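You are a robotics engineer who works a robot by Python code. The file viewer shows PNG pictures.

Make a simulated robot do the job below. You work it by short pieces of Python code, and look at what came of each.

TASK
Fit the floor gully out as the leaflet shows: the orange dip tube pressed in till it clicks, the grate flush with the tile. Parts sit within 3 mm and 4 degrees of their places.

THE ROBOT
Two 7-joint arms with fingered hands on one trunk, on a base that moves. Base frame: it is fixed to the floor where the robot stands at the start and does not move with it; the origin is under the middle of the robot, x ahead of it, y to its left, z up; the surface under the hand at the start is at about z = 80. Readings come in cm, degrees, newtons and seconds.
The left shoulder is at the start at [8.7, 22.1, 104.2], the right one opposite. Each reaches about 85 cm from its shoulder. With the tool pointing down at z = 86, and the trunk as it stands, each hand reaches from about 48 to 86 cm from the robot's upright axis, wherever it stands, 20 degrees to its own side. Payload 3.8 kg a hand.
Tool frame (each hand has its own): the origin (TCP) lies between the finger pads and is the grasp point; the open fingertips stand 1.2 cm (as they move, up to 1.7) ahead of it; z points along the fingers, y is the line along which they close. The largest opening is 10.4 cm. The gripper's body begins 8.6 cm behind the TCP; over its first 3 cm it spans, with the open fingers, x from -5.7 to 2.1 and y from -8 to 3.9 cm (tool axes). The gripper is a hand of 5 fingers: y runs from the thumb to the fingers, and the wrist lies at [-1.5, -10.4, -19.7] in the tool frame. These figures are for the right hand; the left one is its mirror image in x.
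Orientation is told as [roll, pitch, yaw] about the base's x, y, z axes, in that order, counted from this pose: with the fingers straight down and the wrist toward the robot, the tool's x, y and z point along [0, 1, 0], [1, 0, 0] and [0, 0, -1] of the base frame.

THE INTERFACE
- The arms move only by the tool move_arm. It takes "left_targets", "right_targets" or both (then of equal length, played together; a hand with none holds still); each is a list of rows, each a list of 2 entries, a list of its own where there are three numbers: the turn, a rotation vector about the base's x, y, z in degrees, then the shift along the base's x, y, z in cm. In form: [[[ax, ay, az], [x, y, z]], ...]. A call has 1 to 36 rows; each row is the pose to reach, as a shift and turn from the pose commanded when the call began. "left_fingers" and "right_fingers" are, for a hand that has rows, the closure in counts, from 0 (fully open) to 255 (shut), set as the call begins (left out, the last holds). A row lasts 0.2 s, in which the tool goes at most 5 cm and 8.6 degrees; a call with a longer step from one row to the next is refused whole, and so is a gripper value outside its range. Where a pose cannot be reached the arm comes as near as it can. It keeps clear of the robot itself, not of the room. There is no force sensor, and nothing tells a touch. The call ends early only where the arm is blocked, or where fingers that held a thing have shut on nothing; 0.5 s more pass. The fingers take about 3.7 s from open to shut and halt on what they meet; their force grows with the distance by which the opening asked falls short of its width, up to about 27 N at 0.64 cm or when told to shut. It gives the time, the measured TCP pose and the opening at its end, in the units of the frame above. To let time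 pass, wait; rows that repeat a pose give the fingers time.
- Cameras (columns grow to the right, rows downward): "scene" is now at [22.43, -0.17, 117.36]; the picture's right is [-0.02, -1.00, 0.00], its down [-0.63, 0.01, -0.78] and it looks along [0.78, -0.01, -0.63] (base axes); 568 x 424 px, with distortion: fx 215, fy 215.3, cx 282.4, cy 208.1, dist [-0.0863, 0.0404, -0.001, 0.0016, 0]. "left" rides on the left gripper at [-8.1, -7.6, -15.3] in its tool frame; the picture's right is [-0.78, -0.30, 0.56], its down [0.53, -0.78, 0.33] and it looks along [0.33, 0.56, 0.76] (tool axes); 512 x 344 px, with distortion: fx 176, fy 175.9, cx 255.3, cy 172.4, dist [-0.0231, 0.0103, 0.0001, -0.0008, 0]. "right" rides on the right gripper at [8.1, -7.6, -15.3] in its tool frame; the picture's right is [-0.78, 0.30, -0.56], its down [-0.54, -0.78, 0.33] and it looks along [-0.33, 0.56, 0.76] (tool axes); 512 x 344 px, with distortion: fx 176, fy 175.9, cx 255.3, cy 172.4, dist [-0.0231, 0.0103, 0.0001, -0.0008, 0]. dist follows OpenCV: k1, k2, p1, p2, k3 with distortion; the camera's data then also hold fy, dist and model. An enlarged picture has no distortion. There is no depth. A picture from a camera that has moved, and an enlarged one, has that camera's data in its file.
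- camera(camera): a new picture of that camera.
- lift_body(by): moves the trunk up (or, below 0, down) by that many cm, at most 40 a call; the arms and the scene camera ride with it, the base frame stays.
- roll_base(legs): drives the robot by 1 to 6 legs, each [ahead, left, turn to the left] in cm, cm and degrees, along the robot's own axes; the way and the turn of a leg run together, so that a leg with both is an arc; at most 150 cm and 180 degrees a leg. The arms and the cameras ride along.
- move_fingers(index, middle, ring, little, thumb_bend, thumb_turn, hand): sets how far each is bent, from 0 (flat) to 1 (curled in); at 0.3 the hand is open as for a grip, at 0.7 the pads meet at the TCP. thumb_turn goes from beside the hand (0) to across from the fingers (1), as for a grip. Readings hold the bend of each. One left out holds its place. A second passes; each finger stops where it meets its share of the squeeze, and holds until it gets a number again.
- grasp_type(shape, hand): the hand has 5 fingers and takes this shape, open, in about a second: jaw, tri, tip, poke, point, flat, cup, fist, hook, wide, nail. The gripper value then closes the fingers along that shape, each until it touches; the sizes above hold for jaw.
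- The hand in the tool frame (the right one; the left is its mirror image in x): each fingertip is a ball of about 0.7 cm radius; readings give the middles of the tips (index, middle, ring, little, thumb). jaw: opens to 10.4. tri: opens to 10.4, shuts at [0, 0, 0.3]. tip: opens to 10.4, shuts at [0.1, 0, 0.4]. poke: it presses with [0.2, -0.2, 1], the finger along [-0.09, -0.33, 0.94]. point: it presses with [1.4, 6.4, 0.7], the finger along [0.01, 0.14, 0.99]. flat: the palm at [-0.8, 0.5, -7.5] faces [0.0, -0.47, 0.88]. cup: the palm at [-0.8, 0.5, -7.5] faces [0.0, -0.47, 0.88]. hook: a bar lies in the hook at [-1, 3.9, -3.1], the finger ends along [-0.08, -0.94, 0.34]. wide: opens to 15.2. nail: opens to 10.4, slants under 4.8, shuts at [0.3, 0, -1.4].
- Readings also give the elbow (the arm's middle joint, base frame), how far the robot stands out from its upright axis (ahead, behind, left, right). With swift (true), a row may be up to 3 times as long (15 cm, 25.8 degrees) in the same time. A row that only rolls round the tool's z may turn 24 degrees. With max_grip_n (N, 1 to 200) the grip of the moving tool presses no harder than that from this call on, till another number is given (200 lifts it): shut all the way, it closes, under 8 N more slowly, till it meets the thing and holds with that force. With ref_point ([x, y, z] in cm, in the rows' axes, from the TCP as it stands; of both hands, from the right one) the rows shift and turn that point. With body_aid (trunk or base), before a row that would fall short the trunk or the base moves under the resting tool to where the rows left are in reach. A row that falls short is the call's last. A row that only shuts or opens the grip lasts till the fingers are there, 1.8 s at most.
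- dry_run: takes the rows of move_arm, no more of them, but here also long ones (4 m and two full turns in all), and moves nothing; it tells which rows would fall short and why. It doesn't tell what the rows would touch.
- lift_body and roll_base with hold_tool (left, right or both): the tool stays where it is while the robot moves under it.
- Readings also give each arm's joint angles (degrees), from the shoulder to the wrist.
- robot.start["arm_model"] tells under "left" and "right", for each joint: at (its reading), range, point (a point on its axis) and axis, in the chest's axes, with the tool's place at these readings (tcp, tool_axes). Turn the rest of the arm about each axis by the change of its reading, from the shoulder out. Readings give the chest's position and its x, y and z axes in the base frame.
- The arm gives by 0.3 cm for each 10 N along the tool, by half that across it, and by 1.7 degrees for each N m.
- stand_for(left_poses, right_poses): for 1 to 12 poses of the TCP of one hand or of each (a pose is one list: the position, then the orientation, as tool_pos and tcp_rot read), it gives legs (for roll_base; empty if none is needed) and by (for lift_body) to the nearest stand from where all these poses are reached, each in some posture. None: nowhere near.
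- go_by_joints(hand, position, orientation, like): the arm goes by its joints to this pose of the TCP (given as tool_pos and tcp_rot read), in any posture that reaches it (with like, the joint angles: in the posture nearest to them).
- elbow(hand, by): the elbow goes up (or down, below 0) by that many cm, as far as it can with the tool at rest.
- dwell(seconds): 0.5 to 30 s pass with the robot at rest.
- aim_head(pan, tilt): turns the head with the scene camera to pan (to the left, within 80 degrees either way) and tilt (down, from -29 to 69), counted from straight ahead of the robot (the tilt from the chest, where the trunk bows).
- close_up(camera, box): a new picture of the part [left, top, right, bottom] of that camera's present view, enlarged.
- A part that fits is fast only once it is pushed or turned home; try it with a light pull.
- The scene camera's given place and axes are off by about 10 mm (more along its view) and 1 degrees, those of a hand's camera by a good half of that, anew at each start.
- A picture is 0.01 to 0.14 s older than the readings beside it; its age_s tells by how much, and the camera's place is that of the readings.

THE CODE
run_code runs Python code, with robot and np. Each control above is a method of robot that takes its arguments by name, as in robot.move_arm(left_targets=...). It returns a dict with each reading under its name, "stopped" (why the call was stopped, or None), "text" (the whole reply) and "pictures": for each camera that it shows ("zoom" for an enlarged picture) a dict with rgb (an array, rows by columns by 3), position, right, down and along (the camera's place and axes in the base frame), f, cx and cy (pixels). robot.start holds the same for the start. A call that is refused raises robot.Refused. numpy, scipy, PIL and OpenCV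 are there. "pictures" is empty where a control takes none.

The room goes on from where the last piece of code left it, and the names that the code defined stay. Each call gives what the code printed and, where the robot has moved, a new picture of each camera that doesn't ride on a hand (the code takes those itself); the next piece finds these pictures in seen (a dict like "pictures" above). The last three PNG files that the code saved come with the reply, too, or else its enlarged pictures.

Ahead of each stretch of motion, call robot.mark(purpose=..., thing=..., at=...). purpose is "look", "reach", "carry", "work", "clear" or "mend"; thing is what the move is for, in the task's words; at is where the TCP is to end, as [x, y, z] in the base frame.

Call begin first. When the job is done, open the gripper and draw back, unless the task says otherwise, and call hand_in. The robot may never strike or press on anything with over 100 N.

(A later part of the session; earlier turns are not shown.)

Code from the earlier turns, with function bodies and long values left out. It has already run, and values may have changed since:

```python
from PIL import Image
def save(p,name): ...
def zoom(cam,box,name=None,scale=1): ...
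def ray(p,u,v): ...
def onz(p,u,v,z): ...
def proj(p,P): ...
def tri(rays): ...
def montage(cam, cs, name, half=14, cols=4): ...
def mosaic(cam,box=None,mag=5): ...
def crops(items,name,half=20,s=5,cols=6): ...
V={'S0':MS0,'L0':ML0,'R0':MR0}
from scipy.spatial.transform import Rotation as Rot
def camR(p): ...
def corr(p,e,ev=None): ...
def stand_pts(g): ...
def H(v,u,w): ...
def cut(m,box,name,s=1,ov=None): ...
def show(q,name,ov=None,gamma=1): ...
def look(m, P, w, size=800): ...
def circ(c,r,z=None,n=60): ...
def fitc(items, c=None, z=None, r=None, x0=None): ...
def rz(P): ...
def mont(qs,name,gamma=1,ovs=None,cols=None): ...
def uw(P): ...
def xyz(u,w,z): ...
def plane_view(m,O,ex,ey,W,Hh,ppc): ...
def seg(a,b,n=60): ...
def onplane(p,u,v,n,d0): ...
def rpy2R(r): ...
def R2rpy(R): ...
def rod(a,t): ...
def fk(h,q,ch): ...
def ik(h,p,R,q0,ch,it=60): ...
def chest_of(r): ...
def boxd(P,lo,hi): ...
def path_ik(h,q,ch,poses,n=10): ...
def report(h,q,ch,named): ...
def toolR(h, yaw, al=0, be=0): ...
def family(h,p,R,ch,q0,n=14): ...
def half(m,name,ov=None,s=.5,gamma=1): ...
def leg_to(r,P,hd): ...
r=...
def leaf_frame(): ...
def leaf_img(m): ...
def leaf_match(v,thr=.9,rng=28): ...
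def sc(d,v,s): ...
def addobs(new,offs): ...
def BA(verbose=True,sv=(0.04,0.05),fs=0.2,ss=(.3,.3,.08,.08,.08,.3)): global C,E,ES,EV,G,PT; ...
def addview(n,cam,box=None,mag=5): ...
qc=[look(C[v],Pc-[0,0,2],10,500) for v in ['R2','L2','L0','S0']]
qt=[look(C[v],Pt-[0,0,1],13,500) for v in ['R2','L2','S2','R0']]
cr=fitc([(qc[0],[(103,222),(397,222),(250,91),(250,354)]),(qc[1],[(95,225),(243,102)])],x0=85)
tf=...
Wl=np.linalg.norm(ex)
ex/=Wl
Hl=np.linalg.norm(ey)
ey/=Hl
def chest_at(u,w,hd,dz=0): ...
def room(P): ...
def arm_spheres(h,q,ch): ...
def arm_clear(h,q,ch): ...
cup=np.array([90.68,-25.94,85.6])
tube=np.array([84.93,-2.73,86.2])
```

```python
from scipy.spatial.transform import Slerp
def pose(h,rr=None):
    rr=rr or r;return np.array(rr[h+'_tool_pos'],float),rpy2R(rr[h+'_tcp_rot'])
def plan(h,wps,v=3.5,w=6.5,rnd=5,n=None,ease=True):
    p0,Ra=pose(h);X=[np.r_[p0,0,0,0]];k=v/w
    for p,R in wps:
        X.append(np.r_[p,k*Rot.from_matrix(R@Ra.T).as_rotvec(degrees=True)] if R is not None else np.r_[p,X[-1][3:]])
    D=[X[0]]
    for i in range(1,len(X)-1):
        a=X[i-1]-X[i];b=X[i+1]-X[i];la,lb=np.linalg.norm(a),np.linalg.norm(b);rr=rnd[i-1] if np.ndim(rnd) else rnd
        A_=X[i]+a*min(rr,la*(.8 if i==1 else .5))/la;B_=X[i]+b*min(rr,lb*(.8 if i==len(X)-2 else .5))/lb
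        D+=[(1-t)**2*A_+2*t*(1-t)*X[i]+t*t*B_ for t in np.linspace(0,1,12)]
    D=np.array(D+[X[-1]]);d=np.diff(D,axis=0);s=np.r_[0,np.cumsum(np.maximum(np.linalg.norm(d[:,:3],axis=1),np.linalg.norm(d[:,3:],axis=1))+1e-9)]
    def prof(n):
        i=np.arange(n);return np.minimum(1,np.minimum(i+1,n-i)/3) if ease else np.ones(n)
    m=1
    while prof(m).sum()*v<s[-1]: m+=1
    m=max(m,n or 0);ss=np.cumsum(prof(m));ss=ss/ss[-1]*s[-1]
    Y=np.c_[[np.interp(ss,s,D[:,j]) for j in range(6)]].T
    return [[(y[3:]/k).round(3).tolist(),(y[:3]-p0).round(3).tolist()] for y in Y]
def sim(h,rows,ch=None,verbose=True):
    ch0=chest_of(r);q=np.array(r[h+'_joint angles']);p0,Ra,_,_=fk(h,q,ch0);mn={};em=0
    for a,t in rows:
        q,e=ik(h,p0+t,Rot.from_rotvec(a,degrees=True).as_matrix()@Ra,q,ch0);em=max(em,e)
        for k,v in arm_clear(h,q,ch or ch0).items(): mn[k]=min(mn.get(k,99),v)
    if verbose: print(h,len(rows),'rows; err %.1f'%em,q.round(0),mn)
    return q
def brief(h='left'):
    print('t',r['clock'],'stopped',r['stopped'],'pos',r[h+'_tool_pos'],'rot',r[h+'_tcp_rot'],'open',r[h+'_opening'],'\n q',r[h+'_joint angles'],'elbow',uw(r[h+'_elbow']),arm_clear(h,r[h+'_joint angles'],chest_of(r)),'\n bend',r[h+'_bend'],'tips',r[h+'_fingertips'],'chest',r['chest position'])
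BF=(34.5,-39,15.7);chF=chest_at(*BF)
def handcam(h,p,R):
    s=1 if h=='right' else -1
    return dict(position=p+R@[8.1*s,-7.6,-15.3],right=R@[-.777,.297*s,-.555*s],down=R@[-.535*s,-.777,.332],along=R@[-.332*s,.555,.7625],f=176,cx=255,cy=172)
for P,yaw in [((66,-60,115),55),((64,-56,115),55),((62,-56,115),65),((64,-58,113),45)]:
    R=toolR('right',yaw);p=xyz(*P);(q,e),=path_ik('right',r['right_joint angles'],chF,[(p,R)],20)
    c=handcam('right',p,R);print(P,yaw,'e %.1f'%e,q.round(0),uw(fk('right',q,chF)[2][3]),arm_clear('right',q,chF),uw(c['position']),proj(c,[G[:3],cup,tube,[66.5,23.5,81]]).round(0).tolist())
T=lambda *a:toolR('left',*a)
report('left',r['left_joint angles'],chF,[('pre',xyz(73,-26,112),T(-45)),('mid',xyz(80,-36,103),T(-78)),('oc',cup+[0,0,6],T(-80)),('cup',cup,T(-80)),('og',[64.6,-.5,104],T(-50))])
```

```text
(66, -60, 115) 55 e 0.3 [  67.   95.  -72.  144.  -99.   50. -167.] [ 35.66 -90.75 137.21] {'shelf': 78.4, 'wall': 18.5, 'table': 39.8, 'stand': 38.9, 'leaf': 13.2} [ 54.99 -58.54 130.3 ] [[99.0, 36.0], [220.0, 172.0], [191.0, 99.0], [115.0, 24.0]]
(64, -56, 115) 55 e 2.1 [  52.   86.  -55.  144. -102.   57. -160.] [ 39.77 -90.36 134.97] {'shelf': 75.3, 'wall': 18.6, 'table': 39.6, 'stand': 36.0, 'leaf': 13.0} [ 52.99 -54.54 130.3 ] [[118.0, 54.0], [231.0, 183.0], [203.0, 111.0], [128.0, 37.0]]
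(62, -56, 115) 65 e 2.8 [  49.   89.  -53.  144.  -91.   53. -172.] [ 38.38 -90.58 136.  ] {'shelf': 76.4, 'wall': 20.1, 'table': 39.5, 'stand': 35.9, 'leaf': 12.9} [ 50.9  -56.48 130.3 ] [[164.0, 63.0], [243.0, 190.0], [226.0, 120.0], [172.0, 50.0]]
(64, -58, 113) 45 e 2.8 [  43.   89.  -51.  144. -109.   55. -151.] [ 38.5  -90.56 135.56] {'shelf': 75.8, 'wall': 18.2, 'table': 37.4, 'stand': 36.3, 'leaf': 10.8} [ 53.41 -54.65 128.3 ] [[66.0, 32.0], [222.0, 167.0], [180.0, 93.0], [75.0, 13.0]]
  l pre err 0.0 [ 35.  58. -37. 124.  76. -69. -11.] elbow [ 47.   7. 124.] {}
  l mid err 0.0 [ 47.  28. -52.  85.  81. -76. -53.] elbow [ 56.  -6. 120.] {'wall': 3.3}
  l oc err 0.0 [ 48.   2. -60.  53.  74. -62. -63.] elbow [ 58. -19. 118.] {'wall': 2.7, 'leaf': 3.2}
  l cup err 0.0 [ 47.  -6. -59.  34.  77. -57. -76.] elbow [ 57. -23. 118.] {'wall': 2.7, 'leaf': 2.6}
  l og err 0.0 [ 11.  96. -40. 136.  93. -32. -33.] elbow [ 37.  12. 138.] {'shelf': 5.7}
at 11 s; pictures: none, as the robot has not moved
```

```python
BF=(35.5,-39.5,14);chF=chest_at(*BF);ch0=chest_of(r)
def back(p,R):
    M=ch0[1]@chF[1].T;return M@(p-chF[0])+ch0[0],M@R
wl=[back(xyz(73,-24,113),T(-45))];wr=[back(xyz(70,-58,114),toolR('right',52))]
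n=max(len(plan('left',wl,4,7)),len(plan('right',wr,4,7)))
rl=plan('left',wl,4,7,n=n);rr=plan('right',wr,4,7,n=n);sim('left',rl);sim('right',rr)
d=robot.dry_run(left_targets=rl,right_targets=rr);print(d['text'])
```

```text
left 11 rows; err 0.0 [ 29.  67. -30. 128.  82. -67. -12.] {'shelf': 22.4, 'wall': 44.0, 'table': 38.3, 'stand': 26.0, 'leaf': 31.6}
right 11 rows; err 0.0 [  68.   82.  -73.  139. -110.   54. -156.] {'shelf': 66.3, 'wall': 31.2, 'table': 39.5, 'stand': 37.5, 'leaf': 30.6}
every row is in reach
left fingertips at the last pose, as now bent (base frame): [[43.4, -14.3, 112.9], [44.6, -13.1, 112.8], [45.9, -11.9, 113.2], [46.7, -10.6, 115.1], [35.3, -5.8, 113.0]]
right fingertips at the last pose, as now bent (base frame): [[49.8, -38.0, 113.9], [51.2, -39.0, 113.7], [52.6, -40.0, 114.1], [53.7, -41.0, 116.0], [43.3, -47.8, 113.9]]
at 11 s; pictures: scene
```

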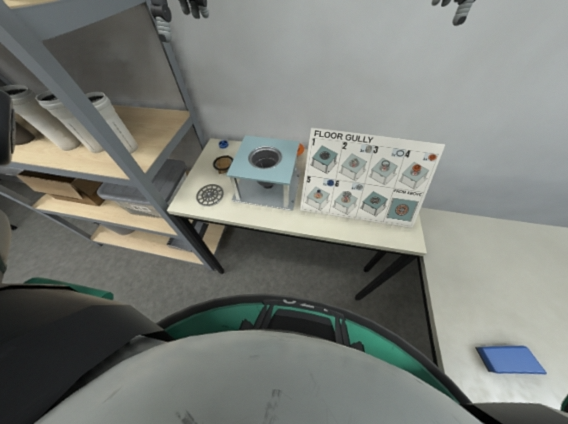

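```python
robot.mark(purpose='reach',thing='pale trap cup',at=cup.tolist())
r=robot.grasp_type(shape='tri',hand='left');brief()
r=robot.move_arm(left_targets=rl,right_targets=rr,left_fingers=180);brief();brief('right')
print(r['stands out'],r['pictures'].keys())
for c in ['left','right']:
    p=robot.camera(camera=c)['pictures'][c];Image.fromarray(p['rgb']).resize((1024,688),Image.LANCZOS).save(c+'.png')
```

```text
t 11.6 stopped None pos [44.19, -2.13, 139.71] rot [-0.1, 0.2, 15.7] open 10.25 
 q [79.7, 49.4, -34.3, 111.7, 67.3, -113.9, 42.9] elbow [ 19.34   6.14 135.15] {'shelf': 22.2, 'wall': 43.9, 'table': 52.6, 'stand': 45.4, 'leaf': 48.6} 
 bend [0.31, 0.3, 0.92, 0.92, 0.3, 0.97] tips [[-0.89, 5.78, 0.25], [0.95, 5.88, 0.41], [2.47, -0.8, -5.19], [3.71, -0.89, -5.51], [0.02, -5.9, 0.24]] chest [5.36, -36.98, 136.43]
t 14.5 stopped None pos [39.55, -9.8, 113.12] rot [-0.1, -0.3, -43.2] open 3.09 
 q [37.3, 71.5, -39.8, 128.1, 84.7, -61.4, -11.4] elbow [  7.82  12.22 128.83] {'shelf': 28.1, 'wall': 49.0, 'table': 38.2, 'stand': 26.0, 'leaf': 31.7} 
 bend [0.58, 0.59, 0.95, 0.96, 0.58, 1.0] tips [[-0.85, 2.14, 0.4], [0.92, 2.28, 0.47], [2.47, -0.7, -5.58], [3.66, -0.78, -6.15], [-0.02, -2.37, 0.32]] chest [5.36, -36.9, 136.2]
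t 14.5 stopped None pos [46.72, -43.04, 114.18] rot [-0.1, -0.3, 53.5] open 10.39 
 q [67.2, 82.2, -71.8, 139.8, -109.8, 54.6, -155.9] elbow [  5.59 -87.54 134.48] {'shelf': 74.8, 'wall': 51.4, 'table': 39.6, 'stand': 37.5, 'leaf': 31.5} 
 bend [0.3, 0.3, 0.3, 0.3, 0.3, 0.97] tips [[0.64, 5.86, 0.33], [-1.1, 5.94, 0.36], [-2.84, 5.93, -0.07], [-4.26, 5.71, -1.86], [0.0, -5.9, 0.23]] chest [5.36, -36.9, 136.2]
[43.8, 34.2, 56.7, 57.4] dict_keys([])
at 14 s; pictures: scene, left.png, right.png
```

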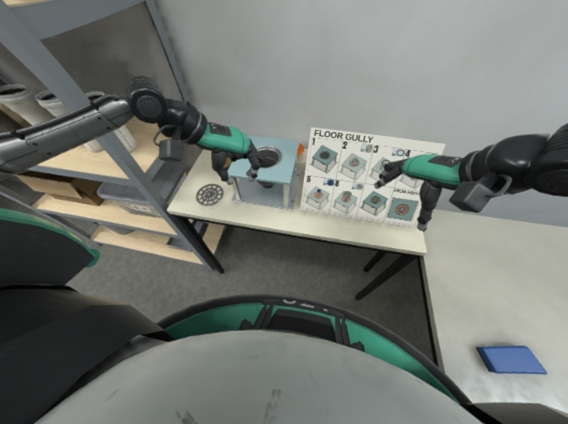

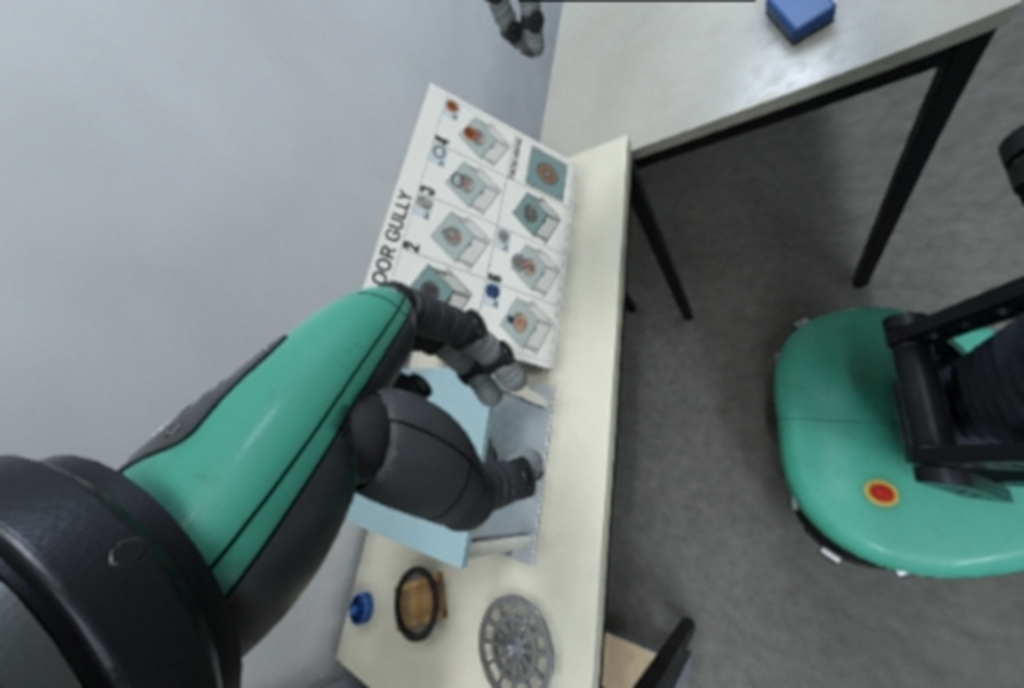

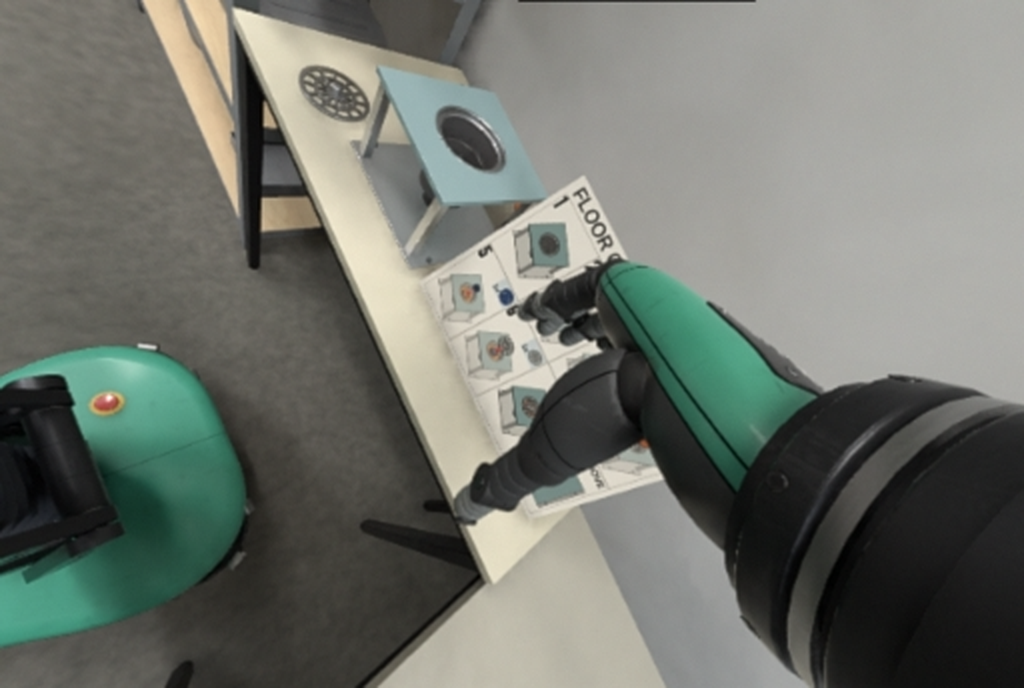

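```python
pl=corr(robot.camera(camera='left')['pictures']['left'],E['left']);pr=corr(robot.camera(camera='right')['pictures']['right'],E['right'])
print('col R',uw(tri([ray(pl,885/2,322/2),ray(pr,122/2,532/2)])[0]),'col L',uw(tri([ray(pl,915/2,475/2),ray(pr,66/2,380/2)])[0]))
print('dark',[uw(onz(pl,500,78,z)).round(0) for z in [0,60,75,82,90,100,110]])
print('edge',[uw(onz(pl,511,v,78)).round(0) for v in [0,60,120,180,240,300]],[uw(onz(pr,0,v,78)).round(0) for v in [60,120,180,240,300,343]])
print('legs',uw(onz(pl,344,158,0)),uw(onz(pl,430,141,0)),uw(onz(pr,183,263,0)),uw(onz(pr,92,333,0)))
addview('S3','scene',[90,70,460,260],6);addview('L3','left',[150,30,330,344],5);addview('R3','right',[110,0,340,300],5)
print([leaf_match(v) for v in ['S3','L3','R3']])
def tool2w(h,P,rr=None):
    p,R=pose(h,rr);return np.atleast_2d(P)@R.T+p
tips=tool2w('left',r['left_fingertips'])
sp,rad=arm_spheres('left',r['left_joint angles'],chest_of(r))
def ball(q,c,rd,n=40):
    a=c-q['position'];a/=np.linalg.norm(a);e1=np.cross(a,[0,0,1.]);e1/=np.linalg.norm(e1);e2=np.cross(a,e1);t=np.linspace(0,2*np.pi,n,endpoint=False)
    return c+rd*(np.outer(np.cos(t),e1)+np.outer(np.sin(t),e2))
q=look(C['S3'],tool2w('left',[0,-7,-13])[0],45,1100);show(q,'a.png',[tips,np.vstack([ball(q,c,k) for c,k in zip(sp[8:],rad[8:])])],.7)
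q1=look(C['S3'],tool2w('left',[0,0,-3])[0],14,800);q2=look(C['L3'],tool2w('left',[0,0,-2])[0],10,800)
Image.fromarray(np.hstack([show(q,None,[tips,np.vstack([ball(q,c,.7) for c in tips])],.6) for q in (q1,q2)])).save('b.png')
```

```text
col R [  6.48 -49.38  50.14] col L [  6.75 -24.97  50.43]
dark [array([ -32., -116.,    0.]), array([ -5., -70.,  60.]), array([  1., -58.,  75.]), array([  4., -53.,  82.]), array([  8., -47.,  90.]), array([ 12., -39., 100.]), array([ 17., -32., 110.])]
edge [array([ -2., -77.,  78.]), array([  1., -60.,  78.]), array([  3., -46.,  78.]), array([  5., -34.,  78.]), array([  7., -23.,  78.]), array([  9., -14.,  78.])] [array([15., -5., 78.]), array([ 11., -19.,  78.]), array([  9., -31.,  78.]), array([  7., -42.,  78.]), array([  5., -52.,  78.]), array([  4., -58.,  78.])]
legs [ 44.33 -77.18   0.  ] [ -1.78 -82.82   0.  ] [ 44.07 -77.27   0.  ] [ -1.56 -81.78   0.  ]
[20, 21, 13]
at 14 s; pictures: a.png, b.png
```

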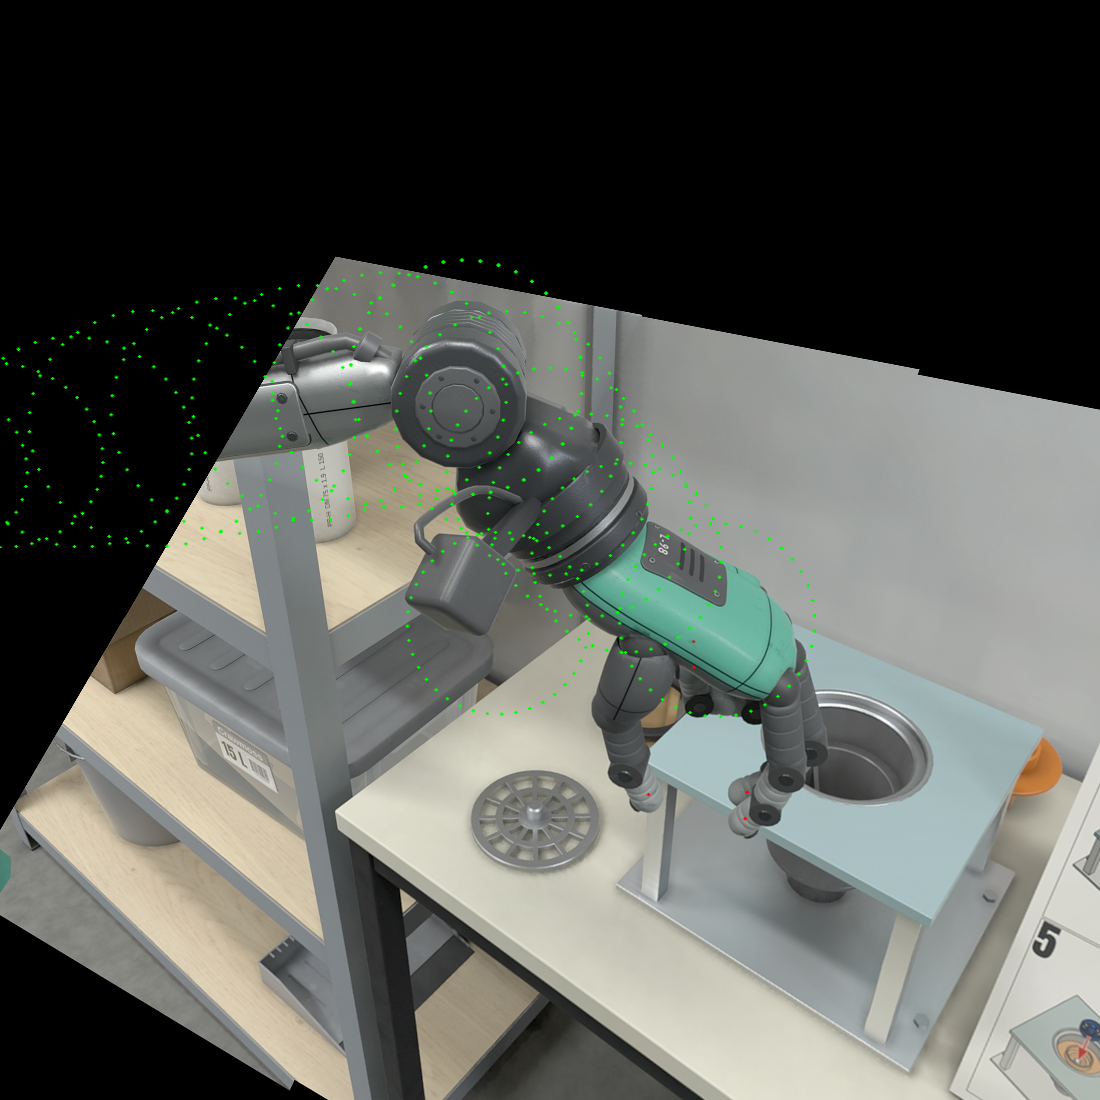

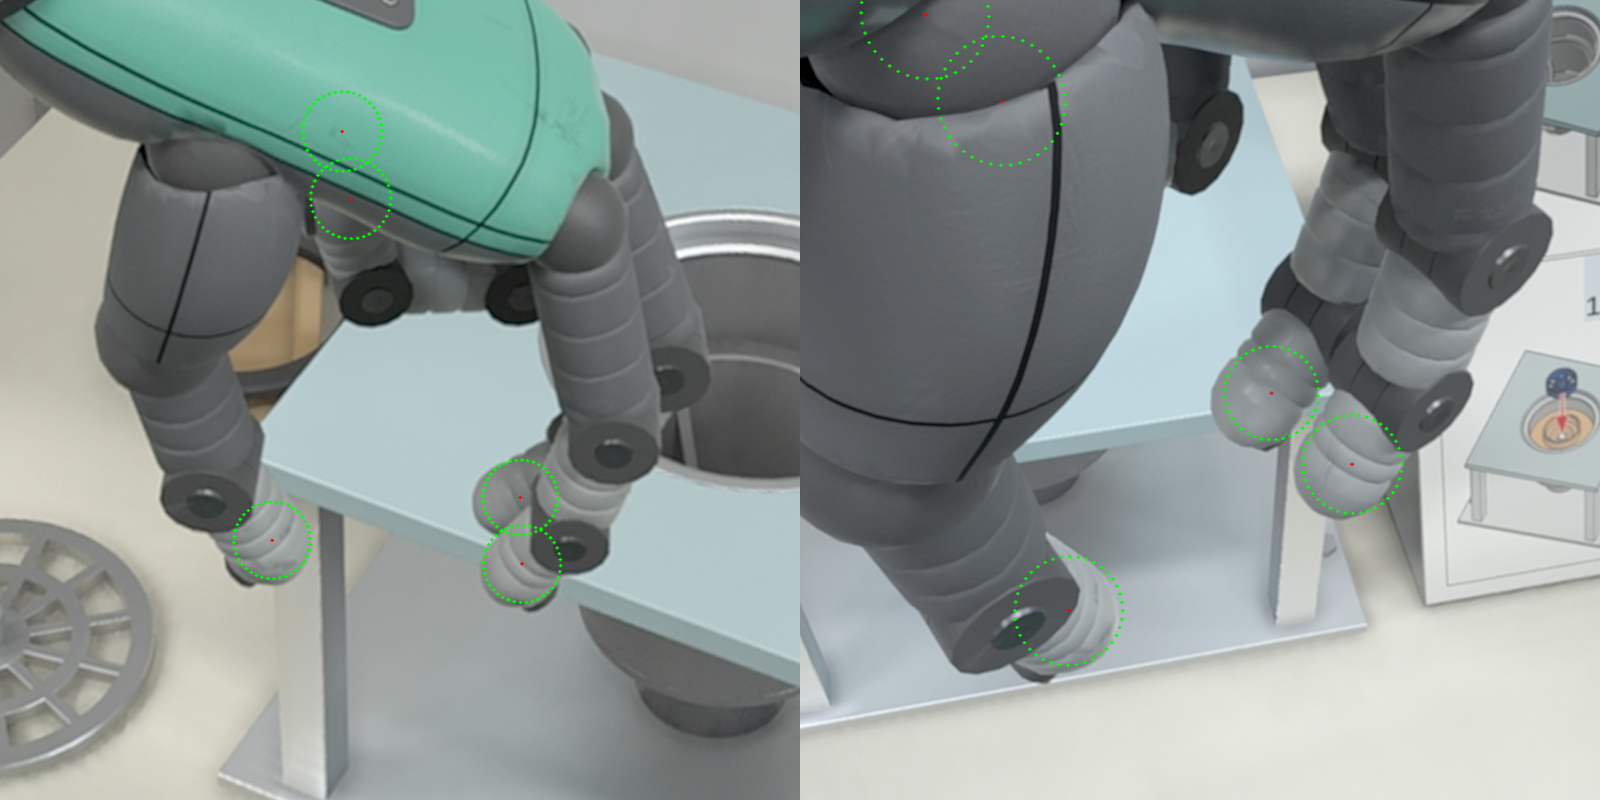

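```python
def w2tool(h,P,rr=None):
    p,R=pose(h,rr);return (np.asarray(P)-p)@R
for n,a,b in [('iDIP',(570,546),(637,410)),('iPIP',(613,452),(710,262)),('tIP',(205,502),(217,628)),('rPIP',(522,297),(412,143)),('tnail',(250,587),(245,682))]:
    X,e=tri([ray(q1,*a),ray(q2,*b)]);print(n,w2tool('left',X),e)
p,R=pose('left')
for n,a,x in [('thumb back',(97,340),-.5),('thumb back2',(130,400),-.3),('thumb IP back',(160,490),0),('ring low',(450,310),2.8),('rDIP low',(375,324),2.2),('i nail',(535,611),-.85),('iPIP back',(660,440),-.9),('mPIP back',(710,375),.9),('iMCP',(585,230),-1.2)]:
    print(n,w2tool('left',onplane(q1,*a,R[:,0],R[:,0]@p+x)))
z=zoom('left',[420,40,512,180],'a.png',2)
def pick(v,names): return {(n,v):tuple(proj(C[v],PT[n])[0]) for n in names}
new={**pick('R3',['tNL','tNR','tFL','tFR','bNL','bNR']),**pick('L3',['tNL','bNL','bNR','tabFL']),**pick('S3',['tNR','tFR','bNL','bNR'])}
crops([(k[0]+k[1],V[k[1]],*uv) for k,uv in new.items()],'b.png',cols=7)
```

```text
iDIP [-1.58  2.91 -0.78] [0.02, 0.02]
iPIP [-1.8   3.53 -3.28] [0.04, 0.04]
tIP [-0.71 -3.51 -1.42] [0.01, 0.01]
rPIP [ 2.3   2.37 -3.32] [0.05, 0.05]
tnail [ 0.05 -2.85  1.65] [0.04, 0.04]
thumb back [-0.5  -5.1  -5.17]
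thumb back2 [-0.3  -4.67 -3.58]
thumb IP back [ 0.   -4.32 -1.08]
ring low [ 2.8   1.1  -2.59]
rDIP low [ 2.2  -0.31 -2.86]
i nail [-0.85  2.42  1.69]
iPIP back [-0.9   4.48 -2.59]
mPIP back [ 0.9   5.64 -2.41]
iMCP [-1.2   2.92 -7.65]
at 14 s; pictures: a.png, b.png
```

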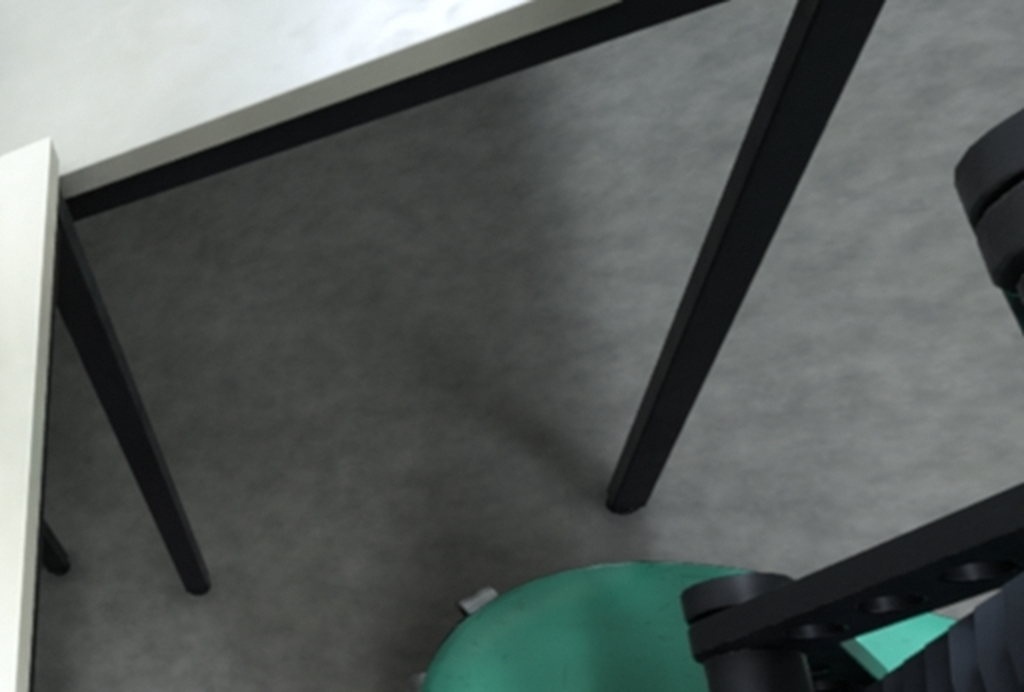

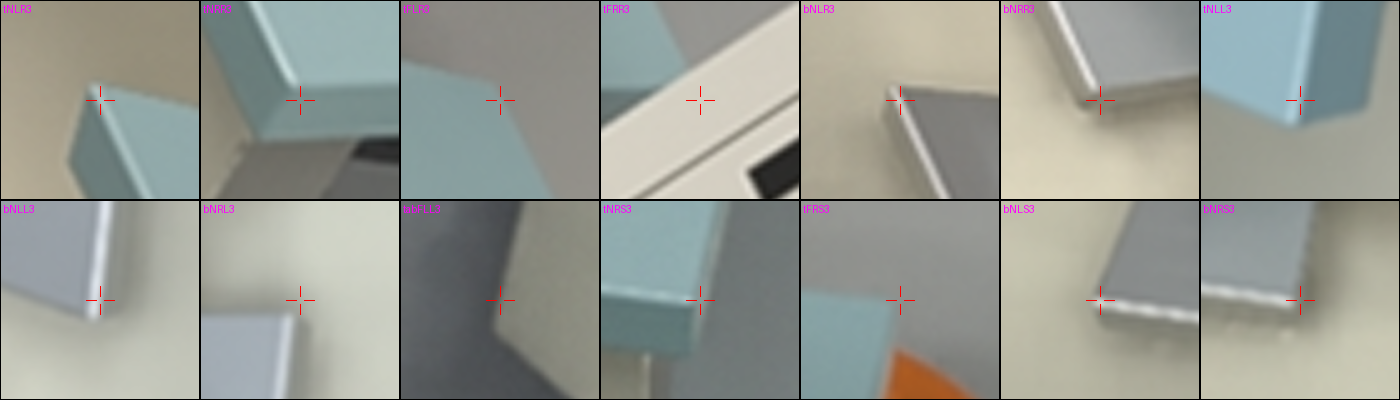

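```python
addobs(new,[(-9,-17),(-4,-13),(-5,-17),None,(-10,-14),(-3,-9),(-6,26),(-6,20),(-8,15),(-7,32),(-3,1),(3,-5),(-2,3),(-4,3)])
BA()
for b in [(33,-40.5,12),(33,-40.5,15.7),(32,-40.5,8)]:
  chF=chest_at(*b);print(b)
  for o in [(-80,-5,5),(-85,-5,5),(-75,-5,0)]:
    report('left',r['left_joint angles'],chF,[('oc',cup+[0,0,6],T(*o)),('cup',cup,T(*o))])
```

```text
cost 37.14164053290985 n 264
scene [ 0.27  0.56 -1.83  0.02 -0.97 -0.16  0.  ] +- [0.06 0.16 0.13 0.05 0.07 0.07 0.11]
left [-0.1  -0.23  0.42  0.53  0.08  0.04  0.07] +- [0.12 0.1  0.15 0.07 0.06 0.07 0.12]
right [ 0.14  0.55 -0.75 -0.65 -0.    0.15 -0.01] +- [0.12 0.09 0.16 0.07 0.06 0.07 0.15]
G [64.7  -0.56 95.56 15.39 11.   12.49 10.97 80.53] +- [0.09 0.08 0.21 0.09 0.02 0.02 0.02 0.22]
ES {0: array([-0.  ,  0.09, -0.01, -0.01,  0.  , -0.02])}
EV {'L3': array([-0.  , -0.02,  0.  , -0.01,  0.01, -0.07]), 'R0': array([ 0.02, -0.05,  0.02, -0.08, -0.03, -0.03]), 'R2': array([-0.04,  0.05, -0.01,  0.08,  0.04,  0.05])}
big {}
(33, -40.5, 12)
  l oc err 0.0 [ 45.  13. -61.  62.  80. -55. -67.] elbow [ 57. -16. 117.] {'wall': 4.2, 'leaf': 2.1}
  l cup err 0.0 [ 43.   6. -60.  47.  83. -52. -79.] elbow [ 56. -20. 116.] {'wall': 4.2, 'leaf': 1.7}
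  l oc err 0.0 [ 47.  11. -60.  58.  83. -59. -74.] elbow [ 57. -17. 117.] {'wall': 3.1, 'leaf': 2.9}
  l cup err 0.0 [ 45.   4. -59.  41.  86. -55. -87.] elbow [ 57. -21. 117.] {'wall': 3.1, 'stand': 7.7, 'leaf': 2.3}
  l oc err 0.0 [ 46.  12. -60.  60.  80. -56. -61.] elbow [ 57. -17. 117.] {'wall': 3.6, 'leaf': 2.4}
  l cup err 0.0 [ 44.   5. -59.  44.  84. -53. -74.] elbow [ 57. -20. 116.] {'wall': 3.6, 'leaf': 2.1}
(33, -40.5, 15.7)
  l oc err 0.0 [ 47.   7. -62.  57.  81. -56. -70.] elbow [ 56. -18. 117.] {'wall': 4.2, 'leaf': 2.1}
  l cup err 0.0 [ 45.  -0. -60.  39.  84. -53. -84.] elbow [ 55. -21. 117.] {'wall': 4.2, 'leaf': 1.4}
  l oc err 0.0 [ 48.   5. -61.  52.  84. -60. -77.] elbow [ 57. -19. 118.] {'wall': 3.1, 'leaf': 2.9}
  l cup err 0.0 [ 48.  -4. -59.  32.  87. -56. -92.] elbow [ 56. -23. 118.] {'wall': 3.1, 'stand': 7.7, 'leaf': 2.0}
  l oc err 0.0 [ 47.   6. -61.  54.  81. -57. -64.] elbow [ 56. -18. 118.] {'wall': 3.6, 'leaf': 2.4}
  l cup err 0.0 [ 46.  -2. -59.  35.  85. -54. -79.] elbow [ 56. -22. 117.] {'wall': 3.6, 'leaf': 1.7}
(32, -40.5, 8)
  l oc err 0.0 [ 44.  17. -59.  64.  81. -55. -66.] elbow [ 57. -16. 117.] {'wall': 4.2, 'leaf': 2.1}
  l cup err 0.0 [ 42.  10. -58.  50.  84. -51. -77.] elbow [ 57. -19. 116.] {'wall': 4.2, 'leaf': 1.9}
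  l oc err 0.0 [ 46.  15. -59.  60.  84. -58. -73.] elbow [ 58. -17. 117.] {'wall': 3.1, 'leaf': 2.9}
  l cup err 0.0 [ 44.   8. -58.  44.  86. -55. -85.] elbow [ 57. -20. 117.] {'wall': 3.1, 'stand': 7.7, 'leaf': 2.4}
  l oc err 0.0 [ 45.  16. -58.  62.  81. -56. -60.] elbow [ 58. -16. 117.] {'wall': 3.6, 'leaf': 2.4}
  l cup err 0.0 [ 43.   9. -58.  47.  84. -52. -72.] elbow [ 57. -20. 116.] {'wall': 3.6, 'leaf': 2.2}
at 14 s; pictures: none, as the robot has not moved
```

```python
lg=leg_to(r,xyz(32.3,-40.3,0),12);print(lg)
robot.mark(purpose='reach',thing='pale trap cup',at=cup.tolist())
r=robot.roll_base(legs=[lg]);print(r['stopped'],r['robot x, y, heading'],uw(r['robot x, y, heading']));brief();brief('right')
CUR=2
for c in ['left','right']:
    p=robot.camera(camera=c)['pictures'][c];Image.fromarray(p['rgb']).resize((1024,688),Image.LANCZOS).save(c+'.png')
```

```text
[33.95622951245631, -2.525683949424181, -3.9000000000000004]
stopped in leg 1: the robot was blocked (the scanner: something stands in the base's way); the commanded pose is now the measured one [34.52, -31.09, 12.8] [ 24.81 -39.28  12.8 ]
t 21.2 stopped stopped in leg 1: the robot was blocked (the scanner: something stands in the base's way); the commanded pose is now the measured one pos [67.19, -6.8, 113.06] rot [-0.1, -0.3, -46.0] open 3.09 
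 q [37.3, 71.5, -39.8, 128.1, 84.7, -61.4, -11.3] elbow [ 36.63   9.18 128.89] {'shelf': 8.5, 'wall': 21.4, 'table': 38.0, 'stand': 22.5, 'leaf': 14.0} 
 bend [0.58, 0.59, 0.95, 0.96, 0.58, 1.0] tips [[-0.85, 2.14, 0.4], [0.92, 2.28, 0.47], [2.47, -0.7, -5.58], [3.66, -0.78, -6.15], [-0.02, -2.37, 0.32]] chest [31.82, -32.1, 136.35]
t 21.2 stopped stopped in leg 1: the robot was blocked (the scanner: something stands in the base's way); the commanded pose is now the measured one pos [72.83, -40.18, 114.21] rot [0.1, -0.1, 50.7] open 10.39 
 q [67.3, 81.9, -71.7, 139.6, -109.4, 54.9, -156.0] elbow [ 30.23 -90.8  134.28] {'shelf': 76.3, 'wall': 25.5, 'table': 39.1, 'stand': 37.3, 'leaf': 13.4} 
 bend [0.3, 0.3, 0.3, 0.3, 0.3, 0.97] tips [[0.64, 5.86, 0.33], [-1.1, 5.94, 0.36], [-2.84, 5.93, -0.07], [-4.26, 5.71, -1.86], [0.0, -5.9, 0.23]] chest [31.82, -32.1, 136.35]
at 21 s; pictures: scene, left.png, right.png
```

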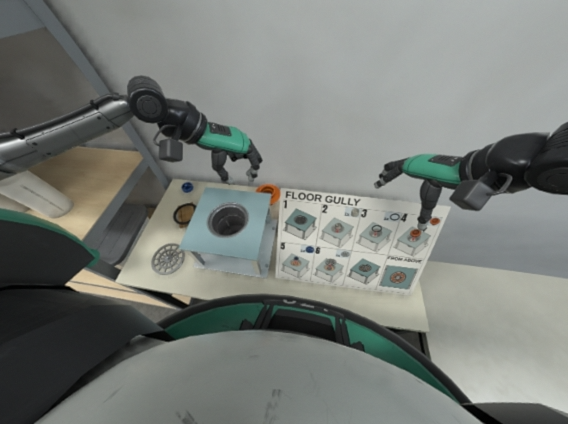

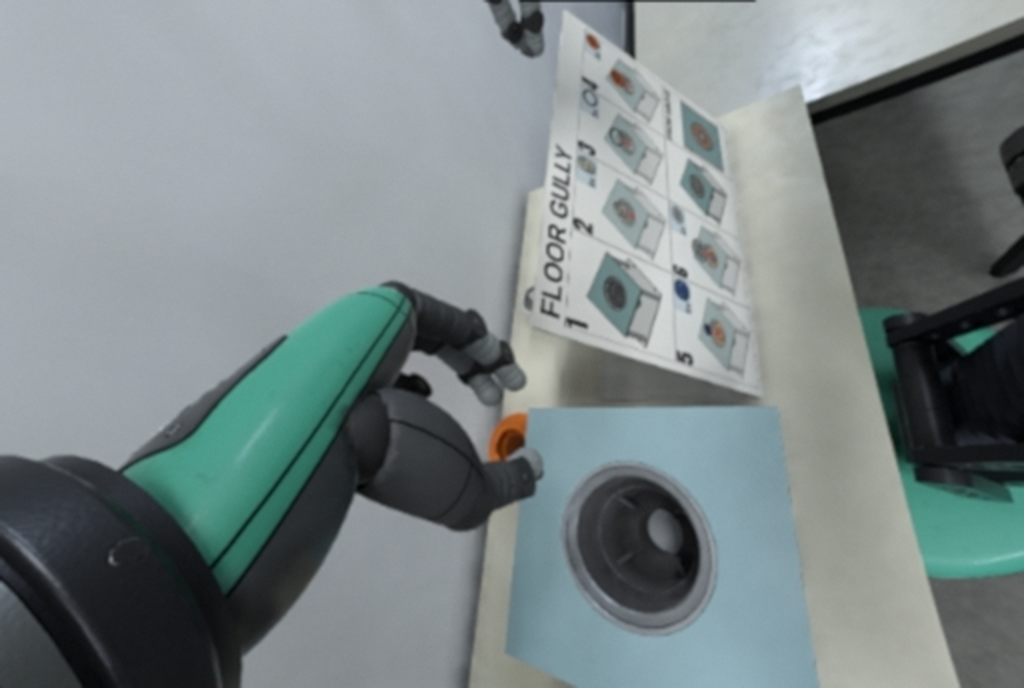

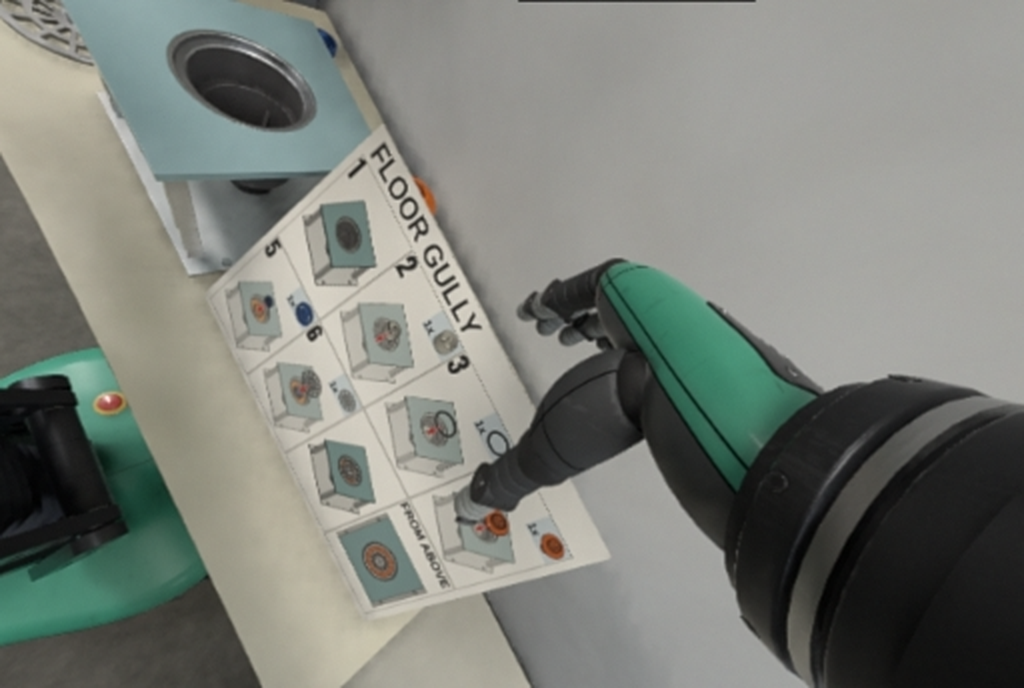

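```python
def arm_spheres(h,q,ch):
    p,R,P,Ax=fk(h,q,ch);s=1 if h=='right' else -1
    T=lambda v:p+R@(np.array(v)*[s,1,1])
    sp=np.vstack([seg(P[1],P[3],6),seg(P[3],P[5],12),seg(P[5],T([-1.5,-4,-12]),5),[T([7.8,-8.6,-16.3])],[T([-1.7,0,-9])],[P[5]+2.3*Ax[5],P[5]-2.3*Ax[5]]])
    rad=np.r_[[6.5,6.5,6.5,5,4.5,7.6],7.6,6,4,3.2,3.2,3.5,3.7,3.7,3.7,3.5,3.2,3,[3,3.5,3.7,3.7,3.7],3,4.2,3,3]
    return sp,rad
ch0=chest_of(r)
for dz,dx in [(-10,0),(-13,0),(-16,0),(-13,3),(-20,3)]:
  ch=(ch0[0]+[dx,0,dz],ch0[1]);print(dz,dx)
  for o in [(-75,-5,3),(-83,-5,4)]:
    (q,e),=path_ik('left',r['left_joint angles'],ch,[(cup,T(*o))],20);F=family('left',cup,T(*o),ch,q,6)
    print(' ',o,'e %.1f'%e,q.round(0),arm_clear('left',q,ch),sorted([(round(fk('left',k,ch)[2][3][2]),arm_clear('left',k,ch)['leaf']) for k in F])[::2])
print(robot.stand_for(left_poses=[list(cup)+list(R2rpy(T(-80,-5,4))),[77.7,32,82,0,0,15]])['text'])
addview('S4','scene',[140,120,330,295],6);addview('L4','left',[230,0,420,344],5);addview('R4','right',[20,0,310,310],5)
print([leaf_match(v) for v in ['S4','L4','R4']])
new={**pick('R4',['tNR','bNL','bNR']),**pick('L4',['tFL','tFR','tNR']),**pick('S4',['tNR','tFR','tNL','tFL','bNL','bNR'])}
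crops([(k[0]+k[1],V[k[1]],*uv) for k,uv in new.items()],'b.png',cols=6)
```

```text
-10 0
  (-75, -5, 3) e 0.0 [ 59.  -4. -55.  29.  85. -60. -77.] {'shelf': 36.8, 'wall': 4.3, 'table': 10.4, 'stand': 8.3, 'leaf': -0.5} [(111, -2.3), (112, -1.8), (112, -1.2), (113, -0.5), (114, 0.1), (115, 0.7), (117, 1.1)]
  (-83, -5, 4) e 0.3 [ 66. -12. -53.   9.  90. -64. -95.] {'shelf': 37.4, 'wall': 4.7, 'table': 10.5, 'stand': 7.5, 'leaf': 0.3} []
-13 0
  (-75, -5, 3) e 0.0 [ 59.   0. -56.  39.  84. -62. -70.] {'shelf': 36.1, 'wall': 4.3, 'table': 10.4, 'stand': 6.6, 'leaf': -0.2} [(107, -2.9), (108, -1.9), (108, -1.0), (110, -0.2), (112, 0.5), (113, 1.1), (115, 1.6)]
  (-83, -5, 4) e 0.0 [ 63.  -5. -55.  26.  88. -66. -84.] {'shelf': 36.9, 'wall': 4.1, 'table': 10.5, 'stand': 7.5, 'leaf': -0.5} [(111, -1.9), (111, -1.5), (111, -1.0), (112, -0.5), (113, 0.0), (114, 0.5), (115, 0.8)]
-16 0
  (-75, -5, 3) e 0.0 [ 60.   3. -56.  45.  83. -64. -65.] {'shelf': 35.4, 'wall': 4.3, 'table': 10.4, 'stand': 4.1, 'leaf': 0.4} [(104, -2.4), (105, -1.3), (106, -0.3), (107, 0.4), (109, 1.0), (112, 1.5), (114, 1.9)]
  (-83, -5, 4) e 0.0 [ 63.  -1. -56.  35.  87. -68. -77.] {'shelf': 36.3, 'wall': 3.9, 'table': 10.5, 'stand': 5.6, 'leaf': -0.1} [(107, -2.0), (107, -1.3), (108, -0.7), (109, -0.1), (110, 0.5), (112, 1.0), (114, 1.4)]
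-13 3
  (-75, -5, 3) e 0.0 [ 54.   8. -58.  55.  81. -61. -61.] {'shelf': 33.4, 'wall': 4.3, 'table': 10.4, 'stand': 4.3, 'leaf': 1.5} [(103, -2.2), (104, -0.8), (105, 0.5), (108, 1.5), (110, 2.3), (113, 2.9), (116, 3.4)]
  (-83, -5, 4) e 0.0 [ 56.   6. -57.  49.  85. -66. -72.] {'shelf': 34.9, 'wall': 3.7, 'table': 10.5, 'stand': 5.2, 'leaf': 1.3} [(105, -1.8), (105, -0.6), (107, 0.4), (108, 1.3), (111, 2.1), (113, 2.8), (116, 3.4)]
-20 3
  (-75, -5, 3) e 0.0 [ 58.  11. -57.  64.  81. -67. -53.] {'shelf': 31.9, 'wall': 4.3, 'table': 10.4, 'stand': -0.7, 'leaf': 2.8} [(97, -1.3), (98, 0.7), (100, 1.9), (102, 2.8), (106, 3.2), (109, 3.4), (113, 3.7)]
  (-83, -5, 4) e 0.0 [ 60.   9. -57.  58.  85. -71. -63.] {'shelf': 33.1, 'wall': 3.4, 'table': 10.5, 'stand': 0.1, 'leaf': 2.7} [(99, -1.1), (99, 0.7), (101, 2.0), (103, 2.7), (106, 3.2), (109, 3.5), (113, 3.8)]
legs: []
by: -40.0
[8, 25, 23]
at 21 s; pictures: scene, b.png
```

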